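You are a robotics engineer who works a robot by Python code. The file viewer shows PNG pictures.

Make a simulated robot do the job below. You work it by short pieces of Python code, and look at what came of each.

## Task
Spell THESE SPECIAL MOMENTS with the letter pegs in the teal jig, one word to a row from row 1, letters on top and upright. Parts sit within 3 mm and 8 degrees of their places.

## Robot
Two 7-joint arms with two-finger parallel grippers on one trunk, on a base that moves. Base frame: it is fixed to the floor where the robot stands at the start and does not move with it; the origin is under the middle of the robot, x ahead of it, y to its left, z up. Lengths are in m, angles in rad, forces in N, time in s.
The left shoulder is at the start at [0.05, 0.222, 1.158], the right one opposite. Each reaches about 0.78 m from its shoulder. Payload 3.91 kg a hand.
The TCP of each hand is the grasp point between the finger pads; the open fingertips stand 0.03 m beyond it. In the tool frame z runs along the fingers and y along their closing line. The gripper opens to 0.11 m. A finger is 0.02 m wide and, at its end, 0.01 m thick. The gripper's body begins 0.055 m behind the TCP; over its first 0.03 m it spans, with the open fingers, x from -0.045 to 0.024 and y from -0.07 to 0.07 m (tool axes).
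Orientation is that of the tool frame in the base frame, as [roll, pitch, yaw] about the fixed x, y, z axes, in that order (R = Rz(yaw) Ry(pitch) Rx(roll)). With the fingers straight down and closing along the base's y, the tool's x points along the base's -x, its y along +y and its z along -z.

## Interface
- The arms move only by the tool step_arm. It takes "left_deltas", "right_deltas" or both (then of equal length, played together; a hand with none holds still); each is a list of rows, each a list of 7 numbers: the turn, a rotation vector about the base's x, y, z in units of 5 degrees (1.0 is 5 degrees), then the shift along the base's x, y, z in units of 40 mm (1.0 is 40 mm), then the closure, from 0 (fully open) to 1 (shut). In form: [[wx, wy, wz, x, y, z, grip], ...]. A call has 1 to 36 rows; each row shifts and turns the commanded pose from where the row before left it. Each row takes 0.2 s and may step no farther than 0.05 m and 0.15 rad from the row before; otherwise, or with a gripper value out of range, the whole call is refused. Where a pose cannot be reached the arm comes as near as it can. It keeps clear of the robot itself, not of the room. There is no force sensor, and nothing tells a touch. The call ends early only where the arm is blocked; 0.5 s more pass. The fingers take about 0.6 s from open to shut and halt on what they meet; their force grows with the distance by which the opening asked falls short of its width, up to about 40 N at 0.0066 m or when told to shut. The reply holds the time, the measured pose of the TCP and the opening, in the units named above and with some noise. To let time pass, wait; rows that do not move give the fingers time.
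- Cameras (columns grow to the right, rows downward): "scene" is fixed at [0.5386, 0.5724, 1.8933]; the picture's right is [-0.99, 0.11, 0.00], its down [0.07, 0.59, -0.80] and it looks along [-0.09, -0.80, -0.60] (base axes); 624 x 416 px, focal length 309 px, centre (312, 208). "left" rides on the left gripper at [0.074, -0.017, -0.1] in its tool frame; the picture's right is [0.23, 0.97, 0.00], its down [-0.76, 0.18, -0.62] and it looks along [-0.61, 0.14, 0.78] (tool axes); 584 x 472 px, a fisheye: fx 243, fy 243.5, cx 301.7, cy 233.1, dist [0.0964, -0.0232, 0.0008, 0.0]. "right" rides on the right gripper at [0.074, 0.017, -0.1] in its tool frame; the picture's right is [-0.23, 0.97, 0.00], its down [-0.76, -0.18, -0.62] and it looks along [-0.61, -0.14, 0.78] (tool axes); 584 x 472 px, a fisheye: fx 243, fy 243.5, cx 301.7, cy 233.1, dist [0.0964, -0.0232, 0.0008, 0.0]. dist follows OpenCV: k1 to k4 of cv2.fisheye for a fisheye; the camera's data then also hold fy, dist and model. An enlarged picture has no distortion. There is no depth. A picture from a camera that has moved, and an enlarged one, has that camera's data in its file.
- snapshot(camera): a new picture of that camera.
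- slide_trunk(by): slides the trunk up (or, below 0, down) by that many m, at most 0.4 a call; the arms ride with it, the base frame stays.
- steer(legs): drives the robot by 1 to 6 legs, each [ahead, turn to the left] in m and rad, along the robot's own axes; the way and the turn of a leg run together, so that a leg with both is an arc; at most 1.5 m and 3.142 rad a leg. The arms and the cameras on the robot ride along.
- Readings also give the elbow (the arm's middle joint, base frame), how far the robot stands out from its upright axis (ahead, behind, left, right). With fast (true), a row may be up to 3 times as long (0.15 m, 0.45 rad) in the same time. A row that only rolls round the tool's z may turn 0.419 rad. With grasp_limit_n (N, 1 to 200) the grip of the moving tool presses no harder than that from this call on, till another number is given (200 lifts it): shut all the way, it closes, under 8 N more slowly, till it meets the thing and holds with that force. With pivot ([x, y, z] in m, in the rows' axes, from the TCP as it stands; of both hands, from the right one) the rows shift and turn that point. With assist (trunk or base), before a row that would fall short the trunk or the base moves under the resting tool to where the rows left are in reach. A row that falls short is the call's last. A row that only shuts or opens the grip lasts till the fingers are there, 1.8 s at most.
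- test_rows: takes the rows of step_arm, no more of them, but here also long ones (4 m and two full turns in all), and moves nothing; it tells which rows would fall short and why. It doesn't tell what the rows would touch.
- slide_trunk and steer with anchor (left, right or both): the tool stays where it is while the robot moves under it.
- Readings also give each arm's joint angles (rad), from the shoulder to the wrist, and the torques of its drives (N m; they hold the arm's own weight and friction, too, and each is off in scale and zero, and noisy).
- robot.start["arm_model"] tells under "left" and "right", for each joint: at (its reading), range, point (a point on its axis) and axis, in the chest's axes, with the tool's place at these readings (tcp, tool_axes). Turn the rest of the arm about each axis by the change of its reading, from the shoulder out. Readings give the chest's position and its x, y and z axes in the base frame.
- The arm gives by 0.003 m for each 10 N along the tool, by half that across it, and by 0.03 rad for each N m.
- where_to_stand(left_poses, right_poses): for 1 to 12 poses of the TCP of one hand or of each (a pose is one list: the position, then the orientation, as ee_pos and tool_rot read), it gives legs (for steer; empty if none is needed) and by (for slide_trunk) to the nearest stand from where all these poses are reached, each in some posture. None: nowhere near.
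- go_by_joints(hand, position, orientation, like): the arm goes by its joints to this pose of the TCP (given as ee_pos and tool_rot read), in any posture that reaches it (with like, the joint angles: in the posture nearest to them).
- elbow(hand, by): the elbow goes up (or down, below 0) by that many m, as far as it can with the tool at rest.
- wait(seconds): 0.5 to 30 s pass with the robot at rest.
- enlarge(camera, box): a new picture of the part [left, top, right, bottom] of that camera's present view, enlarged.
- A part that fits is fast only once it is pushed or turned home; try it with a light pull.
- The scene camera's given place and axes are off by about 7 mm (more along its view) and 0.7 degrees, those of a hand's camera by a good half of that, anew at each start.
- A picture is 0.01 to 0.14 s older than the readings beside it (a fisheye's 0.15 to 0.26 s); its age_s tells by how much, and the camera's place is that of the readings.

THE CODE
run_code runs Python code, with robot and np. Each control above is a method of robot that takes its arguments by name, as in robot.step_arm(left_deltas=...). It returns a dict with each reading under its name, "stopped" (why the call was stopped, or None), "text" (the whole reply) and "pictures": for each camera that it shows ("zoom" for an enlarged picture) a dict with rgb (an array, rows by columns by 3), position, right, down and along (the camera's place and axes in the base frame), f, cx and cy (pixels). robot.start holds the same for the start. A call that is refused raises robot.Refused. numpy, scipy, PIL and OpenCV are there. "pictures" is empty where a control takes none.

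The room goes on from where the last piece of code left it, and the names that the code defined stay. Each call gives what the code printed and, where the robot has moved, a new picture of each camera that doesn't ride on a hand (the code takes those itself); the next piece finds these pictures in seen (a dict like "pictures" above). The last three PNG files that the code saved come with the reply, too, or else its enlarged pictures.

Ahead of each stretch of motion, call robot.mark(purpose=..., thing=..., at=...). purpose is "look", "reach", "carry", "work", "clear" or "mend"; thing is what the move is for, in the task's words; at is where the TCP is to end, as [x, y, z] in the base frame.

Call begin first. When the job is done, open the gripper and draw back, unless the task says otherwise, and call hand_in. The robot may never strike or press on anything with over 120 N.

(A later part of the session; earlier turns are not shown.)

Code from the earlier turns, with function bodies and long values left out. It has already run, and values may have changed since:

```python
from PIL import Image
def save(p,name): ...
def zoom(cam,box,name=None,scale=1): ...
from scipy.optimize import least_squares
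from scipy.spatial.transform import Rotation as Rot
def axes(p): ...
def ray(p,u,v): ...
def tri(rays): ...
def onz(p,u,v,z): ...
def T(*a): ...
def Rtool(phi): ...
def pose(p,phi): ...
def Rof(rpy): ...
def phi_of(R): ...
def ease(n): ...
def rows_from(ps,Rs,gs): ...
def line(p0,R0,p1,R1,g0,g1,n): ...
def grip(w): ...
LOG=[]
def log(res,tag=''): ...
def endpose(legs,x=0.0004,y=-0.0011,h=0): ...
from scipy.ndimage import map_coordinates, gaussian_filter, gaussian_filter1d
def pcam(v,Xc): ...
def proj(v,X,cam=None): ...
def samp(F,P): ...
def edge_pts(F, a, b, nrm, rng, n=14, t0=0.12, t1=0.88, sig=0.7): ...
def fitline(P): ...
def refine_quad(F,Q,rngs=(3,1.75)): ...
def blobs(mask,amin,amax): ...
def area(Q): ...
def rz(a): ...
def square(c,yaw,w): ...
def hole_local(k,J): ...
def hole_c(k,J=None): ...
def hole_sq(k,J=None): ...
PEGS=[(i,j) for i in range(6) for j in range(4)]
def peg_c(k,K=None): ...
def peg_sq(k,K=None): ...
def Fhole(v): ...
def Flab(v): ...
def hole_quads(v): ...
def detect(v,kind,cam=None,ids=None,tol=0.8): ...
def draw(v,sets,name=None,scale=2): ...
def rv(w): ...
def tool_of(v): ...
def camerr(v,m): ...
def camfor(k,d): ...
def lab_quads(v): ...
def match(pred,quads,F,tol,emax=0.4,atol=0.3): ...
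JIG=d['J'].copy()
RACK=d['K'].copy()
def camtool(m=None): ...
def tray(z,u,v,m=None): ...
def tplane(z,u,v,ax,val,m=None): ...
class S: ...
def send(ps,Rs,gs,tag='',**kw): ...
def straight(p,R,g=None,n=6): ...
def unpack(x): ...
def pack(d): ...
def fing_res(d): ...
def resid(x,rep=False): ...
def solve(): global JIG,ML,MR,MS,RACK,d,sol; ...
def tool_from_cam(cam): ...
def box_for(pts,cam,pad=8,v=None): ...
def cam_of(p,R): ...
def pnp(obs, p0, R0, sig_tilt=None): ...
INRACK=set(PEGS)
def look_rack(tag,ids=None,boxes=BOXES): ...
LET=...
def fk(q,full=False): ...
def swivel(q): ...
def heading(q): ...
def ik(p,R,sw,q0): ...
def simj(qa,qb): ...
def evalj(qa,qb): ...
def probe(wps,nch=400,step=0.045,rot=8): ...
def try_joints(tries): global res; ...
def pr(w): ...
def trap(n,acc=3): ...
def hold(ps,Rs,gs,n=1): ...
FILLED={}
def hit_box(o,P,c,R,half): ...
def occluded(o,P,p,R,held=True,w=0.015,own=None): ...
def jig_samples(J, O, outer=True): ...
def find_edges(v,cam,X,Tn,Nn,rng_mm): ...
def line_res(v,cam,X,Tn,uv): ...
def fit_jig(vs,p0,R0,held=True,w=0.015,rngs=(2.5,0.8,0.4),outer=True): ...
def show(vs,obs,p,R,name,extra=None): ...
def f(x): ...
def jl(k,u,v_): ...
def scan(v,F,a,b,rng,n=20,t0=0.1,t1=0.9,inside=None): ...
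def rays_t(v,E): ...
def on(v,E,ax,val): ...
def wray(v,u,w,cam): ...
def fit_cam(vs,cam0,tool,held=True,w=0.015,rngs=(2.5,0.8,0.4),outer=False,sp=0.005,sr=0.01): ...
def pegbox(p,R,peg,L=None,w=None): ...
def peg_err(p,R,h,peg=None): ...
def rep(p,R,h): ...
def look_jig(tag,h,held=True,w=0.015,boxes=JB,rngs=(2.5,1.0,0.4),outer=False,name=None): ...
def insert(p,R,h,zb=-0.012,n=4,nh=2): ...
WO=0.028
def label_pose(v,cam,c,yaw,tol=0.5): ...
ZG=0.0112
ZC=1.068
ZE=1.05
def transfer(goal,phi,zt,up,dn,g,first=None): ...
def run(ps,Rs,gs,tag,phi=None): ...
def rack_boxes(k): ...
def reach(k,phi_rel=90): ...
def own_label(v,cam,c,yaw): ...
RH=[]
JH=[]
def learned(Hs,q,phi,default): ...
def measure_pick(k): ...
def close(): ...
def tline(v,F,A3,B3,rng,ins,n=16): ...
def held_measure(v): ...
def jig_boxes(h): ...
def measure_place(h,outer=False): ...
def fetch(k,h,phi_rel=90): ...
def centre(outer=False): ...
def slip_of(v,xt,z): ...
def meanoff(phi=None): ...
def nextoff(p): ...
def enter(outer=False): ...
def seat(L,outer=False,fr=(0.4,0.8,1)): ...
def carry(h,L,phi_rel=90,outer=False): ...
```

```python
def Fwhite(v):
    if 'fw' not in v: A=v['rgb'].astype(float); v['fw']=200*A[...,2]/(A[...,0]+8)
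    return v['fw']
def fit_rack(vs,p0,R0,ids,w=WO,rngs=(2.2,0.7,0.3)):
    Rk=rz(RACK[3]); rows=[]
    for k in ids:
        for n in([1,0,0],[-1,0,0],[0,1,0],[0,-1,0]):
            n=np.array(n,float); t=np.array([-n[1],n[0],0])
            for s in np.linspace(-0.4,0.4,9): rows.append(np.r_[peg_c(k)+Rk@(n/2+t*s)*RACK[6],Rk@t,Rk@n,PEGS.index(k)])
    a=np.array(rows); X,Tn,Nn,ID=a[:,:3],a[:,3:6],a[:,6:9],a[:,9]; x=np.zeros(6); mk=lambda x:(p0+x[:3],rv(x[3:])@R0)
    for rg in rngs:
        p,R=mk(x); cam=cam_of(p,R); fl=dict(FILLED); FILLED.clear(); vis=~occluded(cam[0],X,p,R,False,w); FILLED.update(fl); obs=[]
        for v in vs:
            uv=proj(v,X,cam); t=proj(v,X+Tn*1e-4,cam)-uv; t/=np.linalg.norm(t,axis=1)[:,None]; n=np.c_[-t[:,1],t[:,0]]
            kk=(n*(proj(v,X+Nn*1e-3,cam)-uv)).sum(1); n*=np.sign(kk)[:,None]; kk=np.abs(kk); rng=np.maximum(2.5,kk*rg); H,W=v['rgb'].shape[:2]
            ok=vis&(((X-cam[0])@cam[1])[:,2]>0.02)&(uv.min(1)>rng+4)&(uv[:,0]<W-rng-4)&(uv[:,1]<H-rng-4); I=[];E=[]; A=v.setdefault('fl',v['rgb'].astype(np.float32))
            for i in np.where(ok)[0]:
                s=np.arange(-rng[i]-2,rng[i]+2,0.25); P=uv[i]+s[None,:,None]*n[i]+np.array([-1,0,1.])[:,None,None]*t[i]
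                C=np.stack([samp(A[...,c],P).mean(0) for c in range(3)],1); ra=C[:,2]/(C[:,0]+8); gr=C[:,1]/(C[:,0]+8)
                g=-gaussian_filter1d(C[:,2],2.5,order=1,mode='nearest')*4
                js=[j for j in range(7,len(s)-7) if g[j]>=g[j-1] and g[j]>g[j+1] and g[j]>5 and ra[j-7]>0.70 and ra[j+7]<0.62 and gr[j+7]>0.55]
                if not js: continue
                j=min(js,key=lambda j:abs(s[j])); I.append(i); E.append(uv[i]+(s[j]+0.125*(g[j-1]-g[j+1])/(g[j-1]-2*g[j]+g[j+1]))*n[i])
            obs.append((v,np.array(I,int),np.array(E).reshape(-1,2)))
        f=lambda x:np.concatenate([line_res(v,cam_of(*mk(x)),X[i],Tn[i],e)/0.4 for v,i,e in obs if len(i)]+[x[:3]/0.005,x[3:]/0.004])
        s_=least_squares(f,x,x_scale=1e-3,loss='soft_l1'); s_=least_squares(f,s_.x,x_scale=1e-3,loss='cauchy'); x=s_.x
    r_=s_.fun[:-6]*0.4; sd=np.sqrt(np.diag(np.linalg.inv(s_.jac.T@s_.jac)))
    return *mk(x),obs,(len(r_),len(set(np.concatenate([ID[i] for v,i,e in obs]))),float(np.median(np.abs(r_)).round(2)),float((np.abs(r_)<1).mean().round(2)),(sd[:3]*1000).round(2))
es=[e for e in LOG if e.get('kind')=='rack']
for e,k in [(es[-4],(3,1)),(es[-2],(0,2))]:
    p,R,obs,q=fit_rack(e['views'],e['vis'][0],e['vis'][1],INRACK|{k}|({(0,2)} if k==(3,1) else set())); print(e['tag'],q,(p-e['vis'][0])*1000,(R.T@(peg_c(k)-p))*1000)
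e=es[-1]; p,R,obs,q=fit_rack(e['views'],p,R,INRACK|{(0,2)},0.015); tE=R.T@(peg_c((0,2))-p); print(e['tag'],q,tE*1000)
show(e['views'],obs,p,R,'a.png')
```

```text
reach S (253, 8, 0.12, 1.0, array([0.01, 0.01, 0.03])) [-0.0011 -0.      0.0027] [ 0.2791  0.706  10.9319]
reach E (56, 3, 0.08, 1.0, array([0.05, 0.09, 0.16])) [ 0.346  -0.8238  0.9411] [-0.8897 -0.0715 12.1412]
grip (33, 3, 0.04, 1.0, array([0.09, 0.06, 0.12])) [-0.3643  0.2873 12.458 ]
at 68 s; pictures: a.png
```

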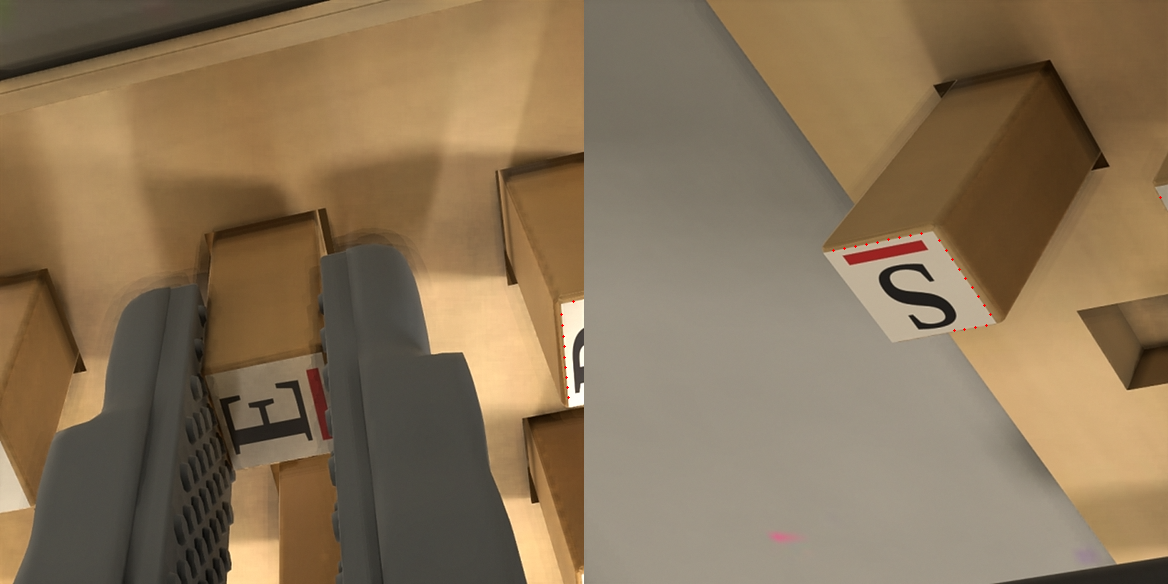

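```python
def rack_boxes(k):
    p=S.p+S.off; cam=cam_of(p,S.R); bs=[[250,125,360,245]]; v=LOG[-1]['cam']
    pts={h:proj(v,peg_sq(h),cam) for h in INRACK if h!=k}
    pts={h:u for h,u in pts.items() if occluded(cam[0],peg_sq(h),p,S.R,False,WO).sum()<=2 and u[:,1].min()>12 and u[:,0].min()>60 and u[:,0].max()<540}
    while pts and len(bs)<4:
        h=min(pts,key=lambda h:np.linalg.norm(pts[h].mean(0)-[300,170])); grp=[pts.pop(h)]
        for h2 in sorted(pts,key=lambda q:np.linalg.norm(pts[q].mean(0)-grp[0].mean(0))):
            U=np.vstack(grp+[pts[h2]])
            if (U.max(0)-U.min(0)).max()<110: grp.append(pts.pop(h2))
        U=np.vstack(grp); c=(U.max(0)+U.min(0))/2; hw=max(45,(U.max(0)-U.min(0)).max()/2+14)
        bs.append([int(c[0]-hw),int(max(0,c[1]-hw)),int(c[0]+hw),int(c[1]+hw)])
    return bs
def look_rack2(bs,ids,w,rngs=(2.2,0.7,0.3)):
    vs=[zoom('right',b) for b in bs]; p,R,obs,q=fit_rack(vs,S.p+S.off,S.R,ids,w,rngs); LOG[-1].update(vis=(p,R),views=vs,kind='rack')
    print('  rack',q,'vis-cmd',((p-S.p)*1000).round(2),'rot',np.degrees(Rot.from_matrix(R@S.R.T).as_rotvec()).round(2)); return p,R,vs,q
def measure_pick(k,rngs=(3,2,0.7,0.3)):
    S.off=S.offr; S.rb=rack_boxes(k)
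    p,R,vs,q=look_rack2(S.rb,INRACK,WO,rngs); cam=cam_of(p,R); v=vs[0]
    x,e,Q=own_label(v,cam,peg_c(k),RACK[3]); t=R.T@(peg_c(k)-p)
    print('  own label offset',(x*1000).round(2),'err',e.round(1),'| peg in tool',(t*1000).round(2))
    S.pick=(k,p,R,peg_c(k),t,v); draw(v,[([proj(v,peg_sq(k),cam)],(255,0,255))],'d.png',1)
    if q[0]<22 or q[3]<0.8 or q[4].max()>0.35 or np.abs(x[:2]).max()>0.0007 or np.abs(t[:2]).max()>0.004 or abs(t[2]-ZG)>0.004: raise RuntimeError('pick check')
    RH.append((S.p.copy(),S.phi,p-S.p)); return t
def close():
    k,p,R,c,t,v=S.pick; ps=[];Rs=[];gs=[]; q=S.p
    if abs(t[1])>0.0007 or abs(t[0])>0.002 or abs(t[2]-ZG)>0.002:
        q=S.p+0.8*R@(t-[0,0,ZG]); ps+=[q];Rs+=[S.R];gs+=[S.g]
    S.off=p-S.p
    r_=run(ps+[q],Rs+[S.R],gs+[1.0],'grip'); INRACK.discard(k)
    p,R,vs,qq=look_rack2(S.rb,INRACK,0.015,(1.8,0.7,0.3)); t=R.T@(c-p); S.peg=np.array([t[0],0,t[2]]); print('  held',(t*1000).round(2))
    if not 0.013<r_['right_width']<0.0155: raise RuntimeError('width')
    if qq[0]<15 or qq[4].max()>0.4: raise RuntimeError('held pose unsure')
def fetch(k,h,phi_rel=90,outer=False):
    L,th=LET[k]; phi=RACK[3]+th+phi_rel
    if phi>215: phi-=360
    S.offr=learned(RH,peg_c(k),phi,S.offr)
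    goal=peg_c(k)+[0,0,ZG]-S.offr
    robot.mark(purpose='reach',thing='letter peg '+L,at=list(map(float,goal)))
    run(*hold(*transfer(goal,phi,ZE,[0.25,0.7,1],[0.25,0.62,0.92,1],grip(WO)),2),'reach '+L,phi)
    measure_pick(k); close(); carry(h,L,phi_rel,outer)
RH[-1]=(RH[-1][0],RH[-1][1],np.array([0.0012,-0.003,0.0]))
S.peg=np.array([-0.0004,0,0.0124]); measure_place((0,4)); enter(); seat('E')
fetch((0,0),(1,0),phi_rel=0)
```

```text
jig n 341 med 0.12 inl 0.83 sd [0.05 0.05 0.1 ] vis-cmd [ 0.   -1.79 -0.34] rot [ 0.13 -0.2   0.2 ]
  peg bottom - hole (up,left,z) mm [-0.32 -0.81  5.98] yaw 90.2 tilt [0.2  0.13]
  held: expected x -0.40, top -0.38(0.01), bottom -0.28(0.01), y -0.09(0.02)
enter t 69.3 stopped None w 0.014 | read-cmd [-0.3 -0.7  0.2] cam-cmd [ 0.9 -0.  -0.3] rot [ 0.16 -0.23  0.22] j [1.674, 0.311, -1.522, 1.841, 1.682, -1.62, 0.007] chest [0.2114, -0.0736, 1.1586]
  jig n 314 med 0.1 inl 0.82 sd [0.04 0.05 0.1 ] vis-cmd [ 0.24 -0.95 -0.67] rot [ 0.1  -0.14  0.22]
  peg bottom - hole (up,left,z) mm [ 0.1   0.15 -3.54] yaw 90.22 tilt [0.14 0.1 ]
  depth -3.53 slip 0.01
seat t 70.2 stopped None w 0.014 | read-cmd [-0.2 -0.3  0.9] cam-cmd [0.1 0.4 1.6] rot [ 0.16 -0.13  0.07] j [1.656, 0.311, -1.534, 1.845, 1.662, -1.607, 0.009] chest [0.2114, -0.0736, 1.1586]
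  jig n 256 med 0.11 inl 0.82 sd [0.03 0.04 0.09] vis-cmd [ 0.47 -0.4   1.13] rot [ 0.1  -0.18  0.23]
  peg bottom - hole (up,left,z) mm [  0.34   0.29 -11.6 ] yaw 90.23 tilt [0.18 0.1 ]
  depth -11.60 slip 0.00
open t 70.8 stopped None w 0.0279 | read-cmd [ 0.1 -1.3 -0.2] cam-cmd [ 0.6 -1.1  0.1] rot [ 0.21 -0.16  0.22] j [1.655, 0.311, -1.536, 1.845, 1.66, -1.606, 0.009] chest [0.2114, -0.0736, 1.1586]
  jig n 353 med 0.11 inl 0.78 sd [0.03 0.05 0.11] vis-cmd [ 0.43 -0.47 -0.96] rot [ 0.11 -0.13  0.23]
  rests at [0.18 0.27 0.07 0.22] fit 0.2
reach S t 74.9 stopped None w 0.0279 | read-cmd [ 0.5 -0.4  0.1] cam-cmd [-0.1 -1.   0.1] rot [-0.09  0.24 -0.18] j [1.6, 1.141, -1.496, 1.395, 1.566, -1.677, -1.538] chest [0.2138, -0.0734, 1.1599]
  rack (59, 4, 0.06, 0.92, array([0.03, 0.05, 0.09])) vis-cmd [ 1.23 -2.68  1.  ] rot [-0.03  0.26 -0.12]
  own label offset [ 0.01  0.03 -0.9 ] err 3.0 | peg in tool [-0.09  0.19 12.93]
grip t 76.1 stopped None w 0.0139 | read-cmd [ 0.5 -0.6 -0. ] cam-cmd [-0.  -1.1 -0. ] rot [-0.09  0.24 -0.2 ] j [1.6, 1.143, -1.496, 1.395, 1.566, -1.677, -1.538] chest [0.2138, -0.0734, 1.1599]
  rack (76, 3, 0.07, 1.0, array([0.06, 0.09, 0.18])) vis-cmd [ 1.39 -2.86  0.22] rot [-0.05  0.24 -0.15]
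  held [-0.33  0.24 12.14]
carry S t 80.8 stopped None w 0.0139 | read-cmd [ 0.4 -0.1 -0.1] cam-cmd [ 1.8 -0.2 -0.3] rot [-0.16 -0.23  0.2 ] j [1.799, -0.08, -1.599, 1.587, 1.798, -1.524, 1.702] chest [0.2138, -0.0734, 1.1599]
  jig n 806 med 0.09 inl 0.89 sd [0.03 0.02 0.06] vis-cmd [ 0.94 -0.99 -0.39] rot [-0.09 -0.1   0.1 ]
  peg bottom - hole (up,left,z) mm [ 0.66 -0.68  7.12] yaw 0.1 tilt [ 0.1  -0.09]
  held: expected x -0.33, top -0.26(0.03), bottom -0.31(0.03), y 0.04(0.02)
at 81 s; pictures: scene, d.png, a.png, b.png
```

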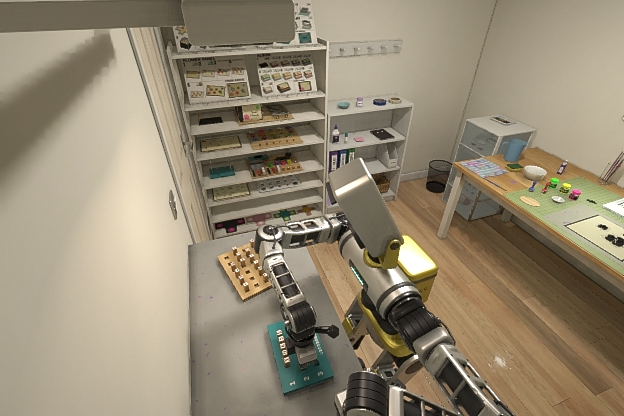

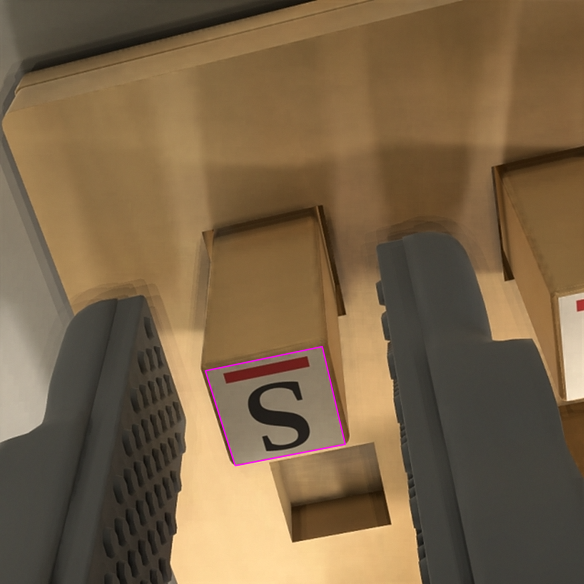

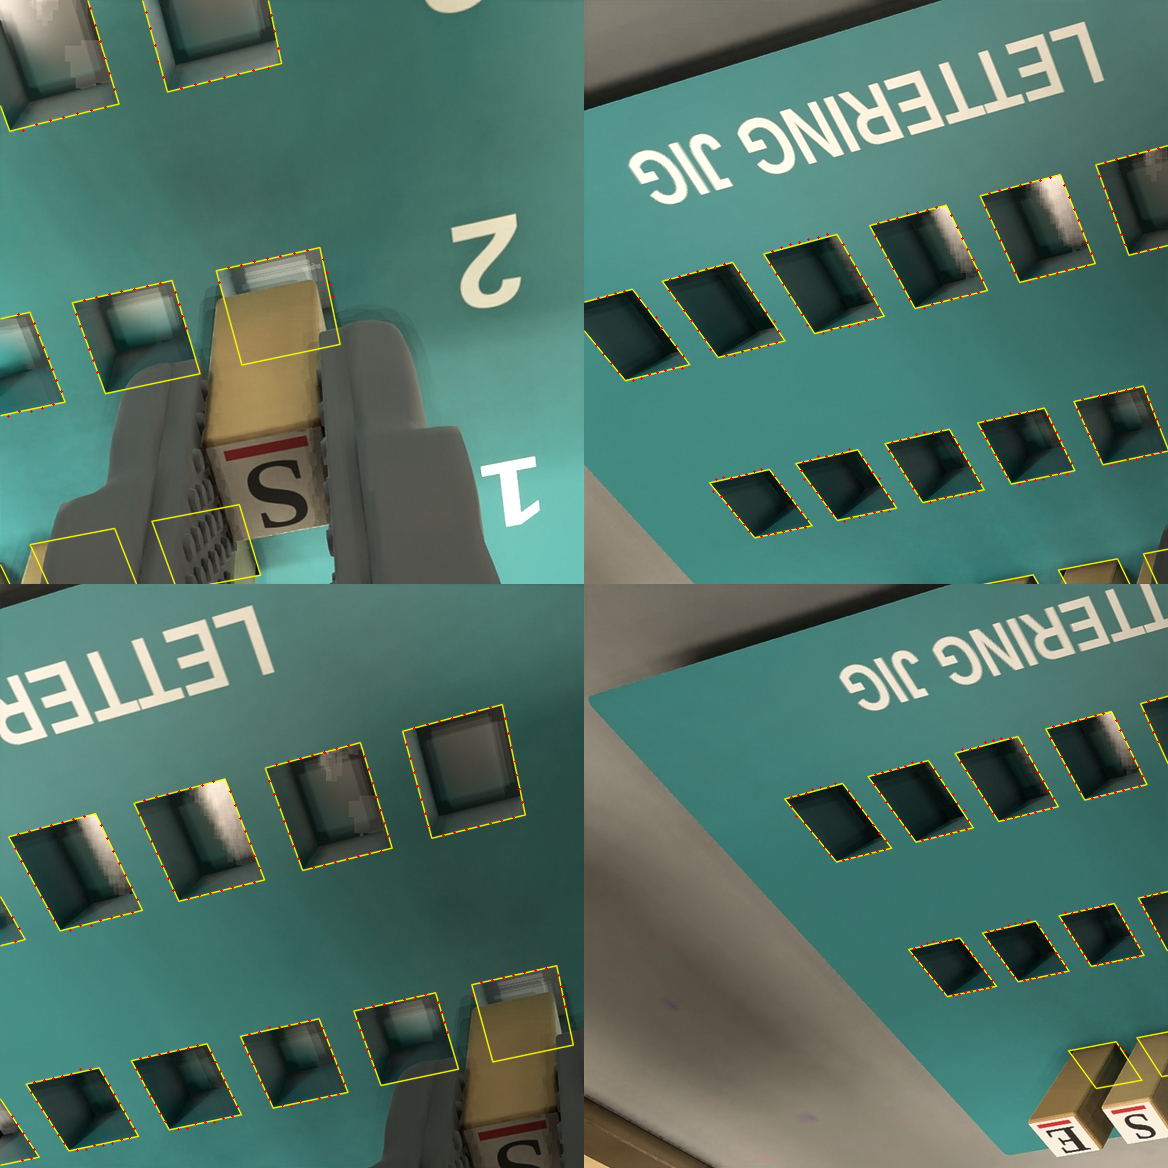

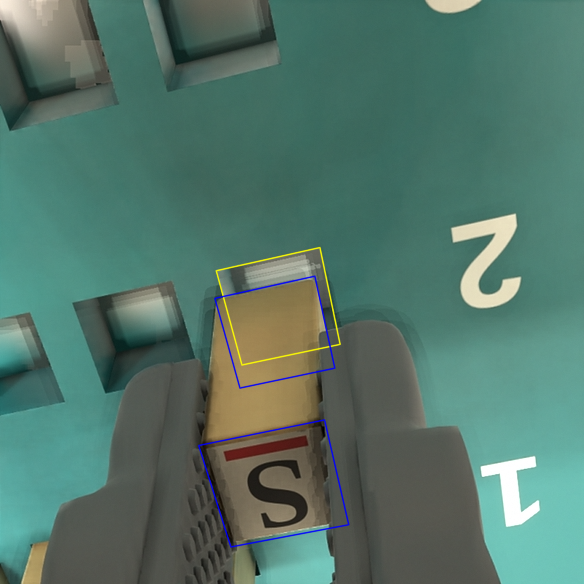

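```python
def roundtrip(k,h,phi_rel=90):
    L,th=LET[k]; phi=RACK[3]+th+phi_rel
    if phi>215: phi-=360
    a=S.p.copy(); a[2]=ZE; b=peg_c(k).copy(); b[2]=ZE; c=hole_c(h).copy(); c[2]=ZC
    t=probe([(a,S.phi),(b,phi),(peg_c(k)+[0,0,ZG],phi),(b+[0,0,0.018],phi),(c,JIG[3]+phi_rel),(hole_c(h)+[0,0,0.04],JIG[3]+phi_rel)],step=0.05,rot=14)
    if 'every' not in t: raise RuntimeError(t)
enter(); seat('S'); roundtrip((2,3),(1,1)); fetch((2,3),(1,1))
```

```text
enter t 81.9 stopped None w 0.0139 | read-cmd [-0.1 -1.8 -1.9] cam-cmd [ 1.2 -2.2  0.3] rot [-0.24 -0.11  0.15] j [1.782, -0.082, -1.616, 1.595, 1.778, -1.508, 1.71] chest [0.2139, -0.0734, 1.16]
  jig n 776 med 0.1 inl 0.85 sd [0.03 0.02 0.05] vis-cmd [ 0.77 -1.44 -0.13] rot [-0.09 -0.11  0.15]
  peg bottom - hole (up,left,z) mm [-0.25 -0.41 -2.74] yaw 0.15 tilt [ 0.11 -0.09]
  depth -2.75 slip -0.01
seat t 82.9 stopped None w 0.0139 | read-cmd [ 0.4 -1.4 -0. ] cam-cmd [ 0.2 -2.  -0.1] rot [-0.12 -0.1   0.17] j [1.766, -0.082, -1.63, 1.599, 1.763, -1.494, 1.712] chest [0.2138, -0.0735, 1.16]
  jig n 777 med 0.1 inl 0.84 sd [0.02 0.01 0.05] vis-cmd [ 0.81 -1.8   0.72] rot [-0.08 -0.12  0.14]
  peg bottom - hole (up,left,z) mm [ -0.03  -0.35 -12.15] yaw 0.14 tilt [ 0.12 -0.08]
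  depth -12.14 slip 0.01
open t 83.5 stopped None w 0.0276 | read-cmd [ 0.3 -1.4 -0.1] cam-cmd [ 0.1 -2.  -0.2] rot [-0.12 -0.1   0.19] j [1.766, -0.082, -1.63, 1.599, 1.763, -1.494, 1.712] chest [0.2138, -0.0734, 1.1599]
  jig n 742 med 0.11 inl 0.82 sd [0.02 0.01 0.05] vis-cmd [ 0.78 -1.75  0.07] rot [-0.09 -0.12  0.16]
  rests at [ 1.47 -0.49 -2.61 -0.48] fit 1.8
reach P t 88.2 stopped None w 0.0276 | read-cmd [ 1.7  0.5 -0.3] cam-cmd [ 0.8 -0.1 -0.9] rot [ 0.06  0.2  -0.28] j [1.562, 1.513, -1.428, 2.077, 1.637, -1.689, -1.222] chest [0.2125, -0.0731, 1.1572]
  rack (256, 9, 0.1, 1.0, array([0.01, 0.01, 0.04])) vis-cmd [ 1.06 -2.6  -0.19] rot [-0.01  0.26 -0.23]
  own label offset [ 0.01  0.03 -0.28] err 1.0 | peg in tool [-0.09 -0.11 11.27]
grip t 89.3 stopped None w 0.0141 | read-cmd [ 1.7  0.4 -0.2] cam-cmd [-0.2 -1.  -0.1] rot [0.03 0.24 0.18] j [1.56, 1.513, -1.426, 2.077, 1.637, -1.689, -1.229] chest [0.2125, -0.0731, 1.1572]
  rack (251, 8, 0.11, 1.0, array([0.01, 0.01, 0.04])) vis-cmd [ 1.1  -2.65  0.12] rot [0.01 0.22 0.21]
  held [-0.16 -0.09 11.58]
carry P t 93.6 stopped None w 0.0141 | read-cmd [ 0.5 -1.1 -1.1] cam-cmd [ 1.3 -0.3 -0.8] rot [0.24 0.16 0.15] j [1.744, 0.005, -1.543, 1.677, 1.747, -1.576, 0.152] chest [0.2125, -0.0732, 1.1577]
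  jig n 487 med 0.12 inl 0.89 sd [0.06 0.05 0.05] vis-cmd [ 1.84 -0.93 -0.85] rot [0.29 0.17 0.06]
  peg bottom - hole (up,left,z) mm [ 1.38 -0.41  6.66] yaw 90.06 tilt [-0.17  0.29]
  held: expected x -0.16, top -0.20(0.01), bottom -0.04(0.01), y 0.02(0.01)
at 94 s; pictures: scene, d.png, a.png, b.png
```

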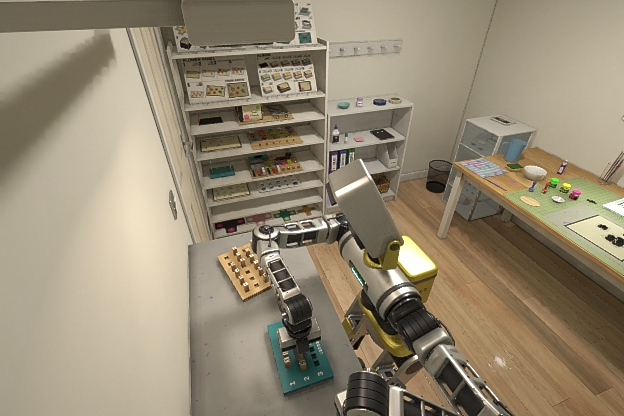

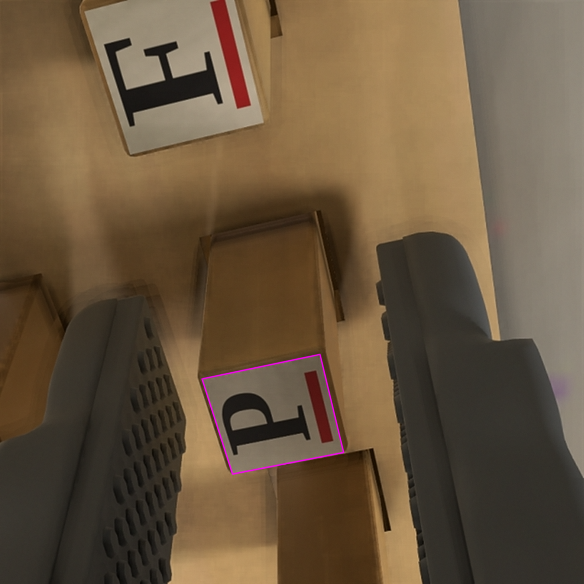

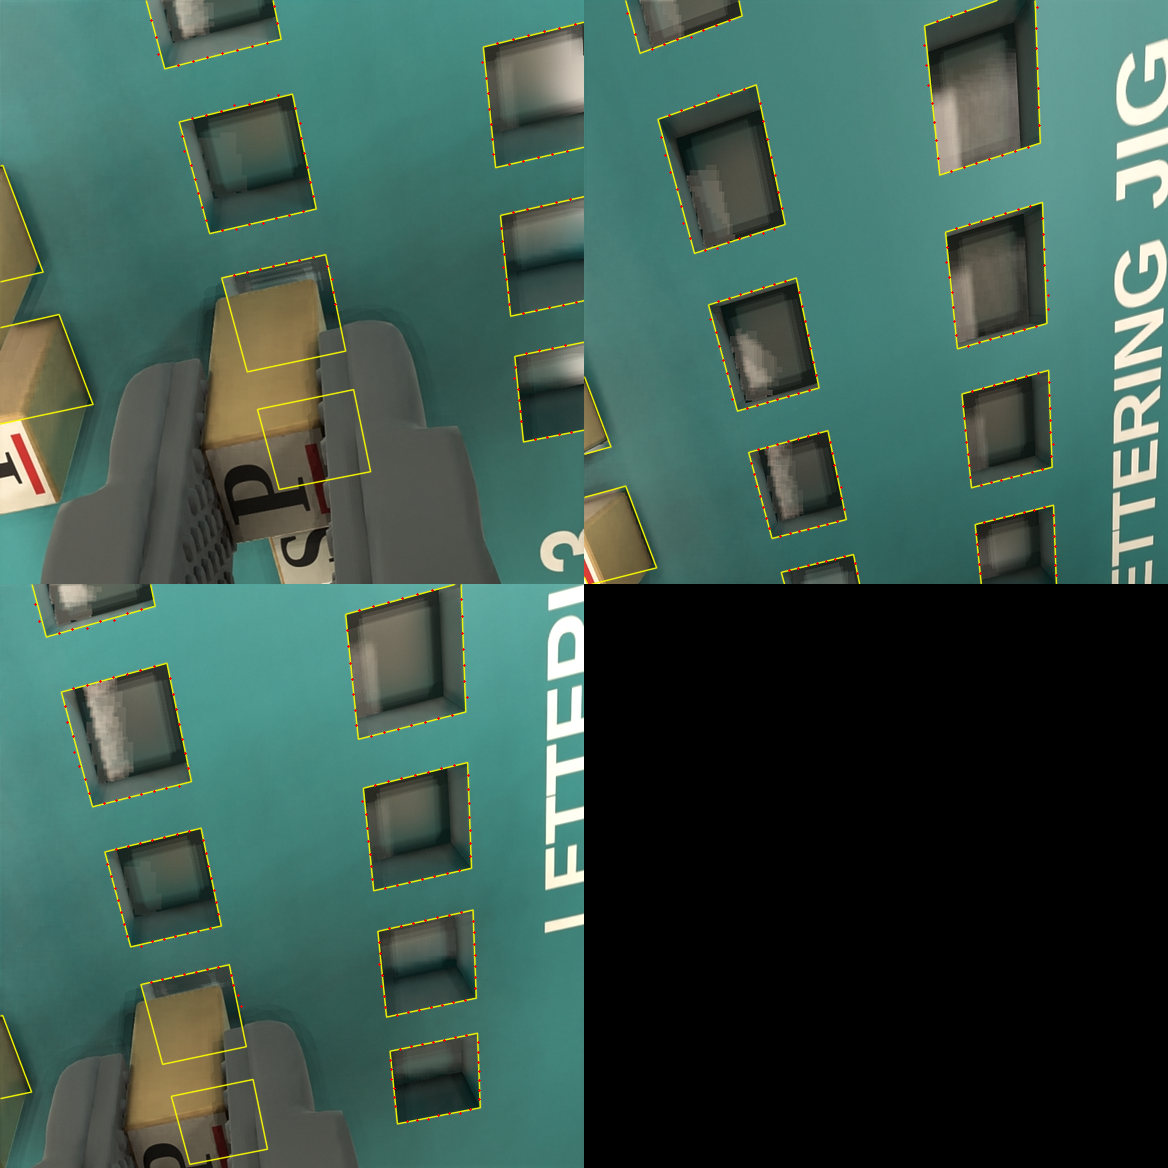

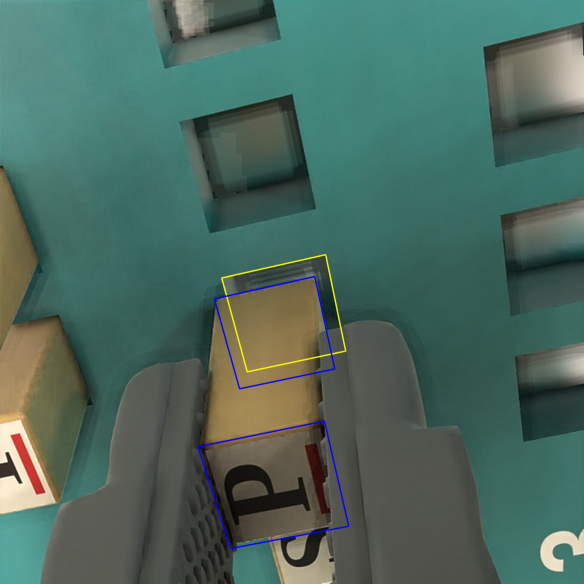

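```python
def nextoff(p):
    m=meanoff(); cur=p-S.p
    return cur if m is None else m+(cur-m)*[0.62,0.5,0.3]
enter(); seat('P'); roundtrip((2,1),(1,2)); fetch((2,1),(1,2))
```

```text
enter t 94.7 stopped None w 0.0141 | read-cmd [ 0.7 -0.6 -0.8] cam-cmd [ 0.8 -0.2  0.4] rot [0.41 0.17 0.1 ] j [1.726, 0.005, -1.559, 1.688, 1.726, -1.56, 0.157] chest [0.2125, -0.073, 1.1577]
  jig n 444 med 0.11 inl 0.89 sd [0.06 0.05 0.05] vis-cmd [ 1.58 -1.12 -1.04] rot [0.5  0.13 0.06]
  peg bottom - hole (up,left,z) mm [ 0.29 -0.24 -3.73] yaw 90.06 tilt [-0.13  0.5 ]
  depth -3.71 slip 0.02
seat t 95.6 stopped None w 0.0141 | read-cmd [-0.4 -1.1  1.1] cam-cmd [-0.1  0.1  1.2] rot [0.31 0.1  0.05] j [1.71, 0.003, -1.573, 1.691, 1.71, -1.548, 0.162] chest [0.2135, -0.0723, 1.1564]
  jig n 484 med 0.15 inl 0.89 sd [0.05 0.04 0.05] vis-cmd [ 0.96 -1.1   1.18] rot [0.47 0.22 0.07]
  peg bottom - hole (up,left,z) mm [ -0.31  -0.2  -11.4 ] yaw 90.07 tilt [-0.22  0.47]
  depth -11.38 slip 0.02
open t 96.2 stopped None w 0.0279 | read-cmd [ 0.4 -1.8 -0.1] cam-cmd [0.5 0.3 0.2] rot [0.27 0.08 0.03] j [1.709, 0.003, -1.574, 1.693, 1.709, -1.546, 0.162] chest [0.2137, -0.0722, 1.1563]
  jig n 461 med 0.13 inl 0.91 sd [0.04 0.04 0.05] vis-cmd [ 1.03 -1.18 -1.15] rot [0.28 0.18 0.04]
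  rests at [-0.36 -0.39  0.21  0.02] fit 0.3
reach E t 100.9 stopped None w 0.0279 | read-cmd [ 0.3 -1.4 -1.1] cam-cmd [ 0.8 -2.6 -0.2] rot [0.11 0.09 0.  ] j [1.51, 1.25, -1.389, 1.805, 1.583, -1.696, -2.81] chest [0.2127, -0.0731, 1.1607]
  rack (231, 7, 0.12, 1.0, array([0.01, 0.01, 0.02])) vis-cmd [ 1.2  -3.62 -0.19] rot [ 0.04  0.11 -0.01]
  own label offset [ 0.01  0.01 -0.19] err 0.8 | peg in tool [ 0.41 -1.15 11.33]
grip t 102.2 stopped None w 0.0139 | read-cmd [ 0.8 -2.4 -0.9] cam-cmd [ 1.3 -3.5  1.5] rot [ 0.15  0.09 -0.07] j [1.51, 1.244, -1.388, 1.801, 1.583, -1.696, -2.808] chest [0.2127, -0.0731, 1.1607]
  rack (228, 6, 0.11, 1.0, array([0.01, 0.01, 0.02])) vis-cmd [ 2.04 -3.43  0.03] rot [0.07 0.03 0.02]
  held [-0.78 -0.45 11.45]
carry E t 106.7 stopped None w 0.0139 | read-cmd [-0.9 -0.7  0.1] cam-cmd [ 0.5 -0.7  0.2] rot [-0.14 -0.16 -0.01] j [1.766, 0.079, -1.56, 1.763, 1.765, -1.56, 0.159] chest [0.2129, -0.0728, 1.1572]
  jig n 446 med 0.14 inl 0.85 sd [0.07 0.05 0.05] vis-cmd [ 0.81 -1.25 -0.74] rot [ 0.   -0.19  0.04]
  peg bottom - hole (up,left,z) mm [ 0.42 -0.7   6.81] yaw 90.04 tilt [0.19 0.  ]
  held: expected x -0.78, top -0.14(0.01), bottom -0.05(0.01), y -0.20(0.01)
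at 107 s; pictures: scene, d.png, a.png, b.png
```

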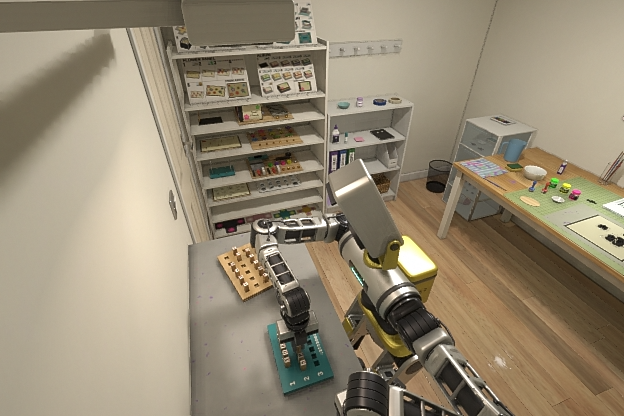

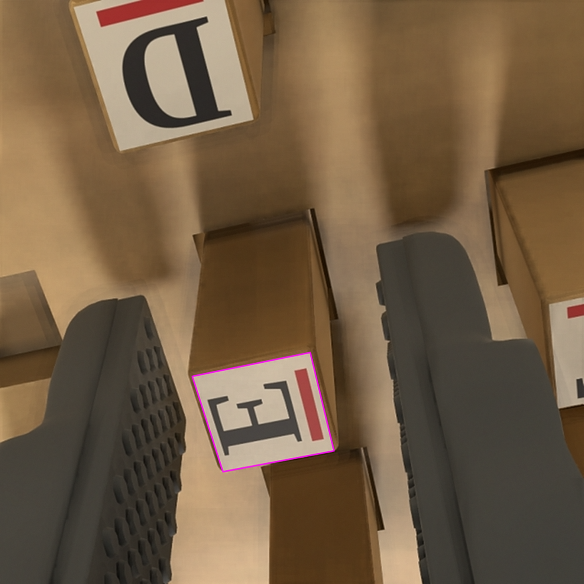

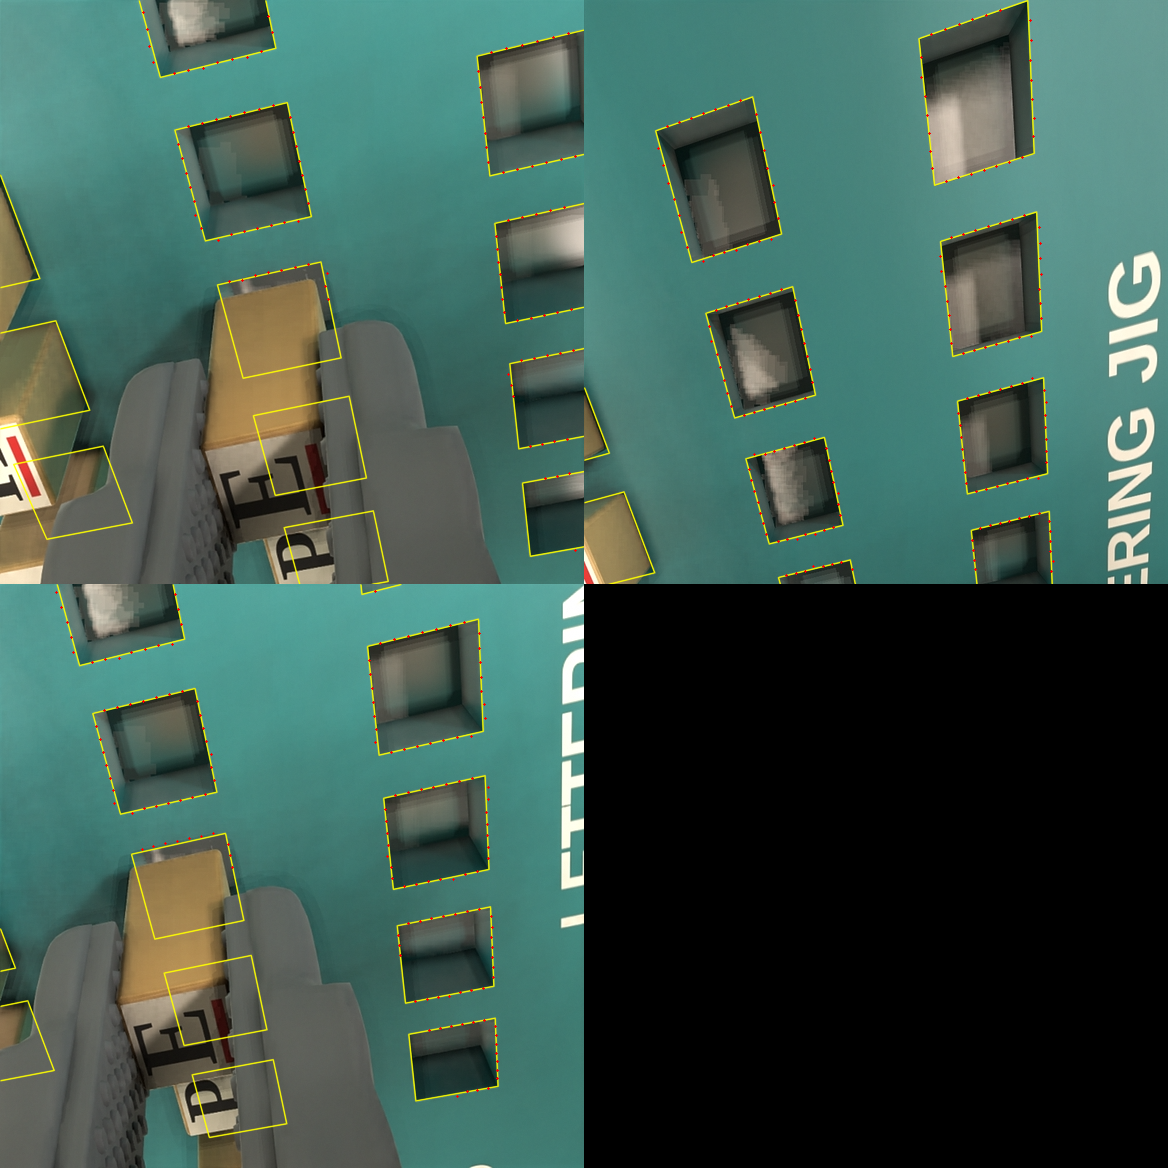

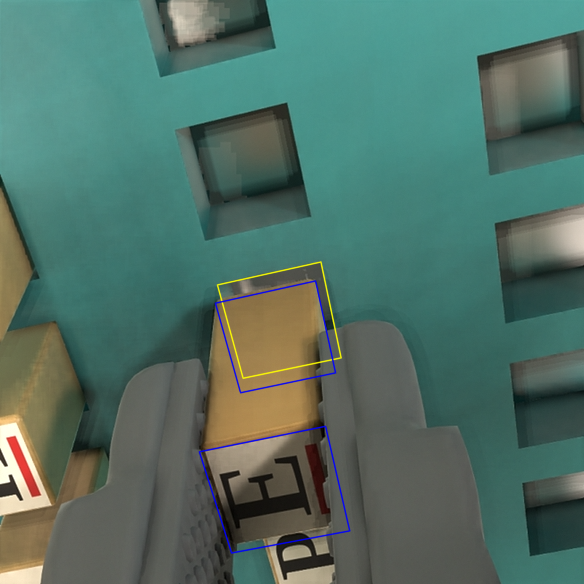

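```python
def meanoff(phi=None):
    phi=S.phi if phi is None else phi
    o=[e['vis'][0]-e['cmd'][0] for e in LOG if e.get('kind')=='jig' and e['tag'] not in('seat',) and 'cmd' in e and abs((phi_of(e['cmd'][1])-phi+180)%360-180)<20]
    return np.mean(o[-8:],0) if len(o)>=3 else None
def measure_place(h,outer=False):
    S.jb=jig_boxes(h); S.dRj=np.eye(3)
    p,R,vs=look_jig('  jig',h,boxes=S.jb,rngs=(3,1.2,0.4),outer=outer,name='a.png'); JH.append((S.p.copy(),S.phi,p-S.p))
    xt,xb,yb=held_measure(vs[0]); S.place=(h,p,R,xt,xb,yb)
    if abs(xb-S.peg[0])>0.0015 or abs(xb-xt)>0.0005 or abs(yb)>0.0005: raise RuntimeError('held check')
    if np.abs(peg_err(p,R,h)[:2]).max()>0.003: raise RuntimeError('far off')
enter(); seat('E'); roundtrip((3,2),(1,3)); fetch((3,2),(1,3))
enter(); seat('C'); roundtrip((2,2),(1,4)); fetch((2,2),(1,4))
```

```text
enter t 107.8 stopped None w 0.0139 | read-cmd [-0.3 -2.1 -0.4] cam-cmd [ 0.1 -1.1 -0.4] rot [-0.09 -0.13  0.15] j [1.749, 0.073, -1.578, 1.766, 1.745, -1.546, 0.164] chest [0.2129, -0.0728, 1.1572]
  jig n 406 med 0.14 inl 0.86 sd [0.06 0.05 0.05] vis-cmd [ 0.72 -1.22 -0.58] rot [-0.05 -0.11  0.07]
  peg bottom - hole (up,left,z) mm [-0.14 -0.02 -2.8 ] yaw 90.07 tilt [ 0.11 -0.05]
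  depth -2.78 slip 0.01
seat t 108.7 stopped None w 0.0139 | read-cmd [ 1.9 -1.2 -0.5] cam-cmd [ 0.8 -0.1  0. ] rot [-0.05 -0.16  0.05] j [1.74, 0.073, -1.604, 1.77, 1.73, -1.52, 0.164] chest [0.2125, -0.0726, 1.1583]
  jig n 464 med 0.13 inl 0.85 sd [0.05 0.03 0.05] vis-cmd [ 1.55 -1.22  0.73] rot [-0.03 -0.18  0.13]
  peg bottom - hole (up,left,z) mm [  0.81  -0.22 -11.54] yaw 90.13 tilt [ 0.18 -0.03]
  depth -11.52 slip 0.02
open t 109.3 stopped None w 0.0282 | read-cmd [ 1.5 -0.6 -1.8] cam-cmd [ 1.7 -1.3 -0.2] rot [-0.07 -0.21  0.16] j [1.738, 0.073, -1.606, 1.772, 1.728, -1.518, 0.164] chest [0.2126, -0.0725, 1.1582]
  jig n 524 med 0.12 inl 0.85 sd [0.04 0.04 0.05] vis-cmd [ 1.46 -1.28 -0.89] rot [ 0.08 -0.18  0.11]
  rests at [ 0.12 -2.1   3.1   2.73] fit 7.8
reach C t 114.0 stopped None w 0.0282 | read-cmd [ 0.3 -2.  -0.5] cam-cmd [ 1.4 -3.7 -0.1] rot [ 0.17  0.15 -0.1 ] j [1.532, 1.335, -1.408, 2.046, 1.623, -1.682, -2.649] chest [0.2132, -0.0733, 1.1591]
  rack (168, 8, 0.11, 1.0, array([0.01, 0.01, 0.01])) vis-cmd [ 1.46 -4.33 -0.02] rot [ 0.23 -0.02 -0.03]
  own label offset [ 0.01  0.01 -0.18] err 0.6 | peg in tool [ 0.11 -0.82 11.39]
grip t 115.2 stopped None w 0.0141 | read-cmd [ 0.8 -2.1 -1.1] cam-cmd [ 0.7 -3.7 -0.7] rot [ 0.2   0.07 -0.17] j [1.532, 1.333, -1.408, 2.049, 1.623, -1.682, -2.644] chest [0.2132, -0.0733, 1.1591]
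  rack (157, 7, 0.11, 1.0, array([0.01, 0.01, 0.01])) vis-cmd [ 0.72 -3.63 -0.6 ] rot [ 0.21 -0.04 -0.05]
  held [ 0.35  0.78 10.65]
carry C t 119.7 stopped None w 0.0141 | read-cmd [-0.1 -2.  -0.6] cam-cmd [ 0.7 -2.4 -0.1] rot [-0.06 -0.06 -0.04] j [1.798, 0.154, -1.595, 1.841, 1.789, -1.524, 0.155] chest [0.2132, -0.0733, 1.1591]
  jig n 562 med 0.11 inl 0.9 sd [0.06 0.05 0.04] vis-cmd [ 0.62 -2.45 -0.17] rot [ 0.02 -0.08 -0.05]
  peg bottom - hole (up,left,z) mm [-0.6  -1.28  8.19] yaw 89.95 tilt [0.08 0.02]
  held: expected x 0.35, top -0.16(0.01), bottom -0.21(0.01), y 0.34(0.02)
enter t 120.8 stopped None w 0.0141 | read-cmd [-0.6 -1.4 -0.5] cam-cmd [ 0.4 -1.3  0.3] rot [-0.04  0.01 -0.02] j [1.777, 0.148, -1.614, 1.843, 1.765, -1.506, 0.161] chest [0.2132, -0.0733, 1.1591]
  jig n 536 med 0.11 inl 0.89 sd [0.06 0.04 0.05] vis-cmd [ 0.03 -1.38 -0.21] rot [ 0.03 -0.05 -0.05]
  peg bottom - hole (up,left,z) mm [-0.67  0.63 -2.61] yaw 89.95 tilt [0.05 0.03]
  depth -2.60 slip 0.01
seat t 121.9 stopped None w 0.0141 | read-cmd [ 0.2 -2.   0.4] cam-cmd [ 0.7 -1.   1.6] rot [-0.08 -0.01  0.  ] j [1.761, 0.15, -1.63, 1.848, 1.744, -1.494, 0.162] chest [0.2131, -0.0734, 1.1591]
  jig n 512 med 0.14 inl 0.89 sd [0.04 0.03 0.05] vis-cmd [ 0.47 -1.59  0.5 ] rot [-0.05 -0.08 -0.06]
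  peg bottom - hole (up,left,z) mm [  0.03  -0.31 -11.95] yaw 89.94 tilt [ 0.08 -0.05]
  depth -11.94 slip 0.01
open t 122.4 stopped None w 0.0281 | read-cmd [ 0.1 -2.   0.3] cam-cmd [ 0.6 -1.   1.4] rot [-0.09 -0.    0.  ] j [1.761, 0.15, -1.63, 1.848, 1.744, -1.494, 0.162] chest [0.2132, -0.0733, 1.159]
  jig n 470 med 0.14 inl 0.87 sd [0.05 0.05 0.06] vis-cmd [ 0.43 -1.65 -0.09] rot [-0.01 -0.05 -0.04]
  rests at [ 0.18 -0.31  0.12  0.06] fit 0.2
reach I t 127.1 stopped None w 0.0281 | read-cmd [ 0.7 -2.4  0.6] cam-cmd [ 0.  -1.1  1. ] rot [ 0.02  0.19 -0.28] j [1.59, 1.379, -1.463, 1.951, 1.621, -1.688, -2.786] chest [0.2129, -0.0729, 1.1564]
  rack (211, 8, 0.14, 1.0, array([0.01, 0.01, 0.02])) vis-cmd [ 0.74 -3.44  0.35] rot [-0.04  0.07 -0.22]
  own label offset [0.07 0.03 0.02] err 0.4 | peg in tool [ 0.31  0.68 11.66]
grip t 128.2 stopped None w 0.0142 | read-cmd [ 0.7 -2.5  0.7] cam-cmd [-0.1 -1.2  1.1] rot [ 0.03  0.16 -0.29] j [1.59, 1.379, -1.463, 1.951, 1.621, -1.688, -2.786] chest [0.2129, -0.0729, 1.1564]
  rack (191, 7, 0.11, 1.0, array([0.01, 0.01, 0.02])) vis-cmd [ 0.77 -3.48  0.59] rot [-0.03  0.01 -0.23]
  held [ 0.29  0.63 11.9 ]
carry I t 132.7 stopped None w 0.0142 | read-cmd [-1.3 -1.9  0.8] cam-cmd [0.2 0.  1. ] rot [ 0.21 -0.13  0.06] j [1.82, 0.23, -1.609, 1.911, 1.803, -1.508, 0.145] chest [0.2134, -0.0732, 1.1583]
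  jig n 400 med 0.08 inl 0.93 sd [0.07 0.06 0.05] vis-cmd [ 0.26 -1.76  0.24] rot [ 0.27 -0.14  0.02]
  peg bottom - hole (up,left,z) mm [-0.45  0.03  8.34] yaw 90.02 tilt [0.14 0.27]
  held: expected x 0.29, top 0.31(0.01), bottom 0.38(0.02), y -0.10(0.01)
at 133 s; pictures: scene, c.png, d.png, a.png
```

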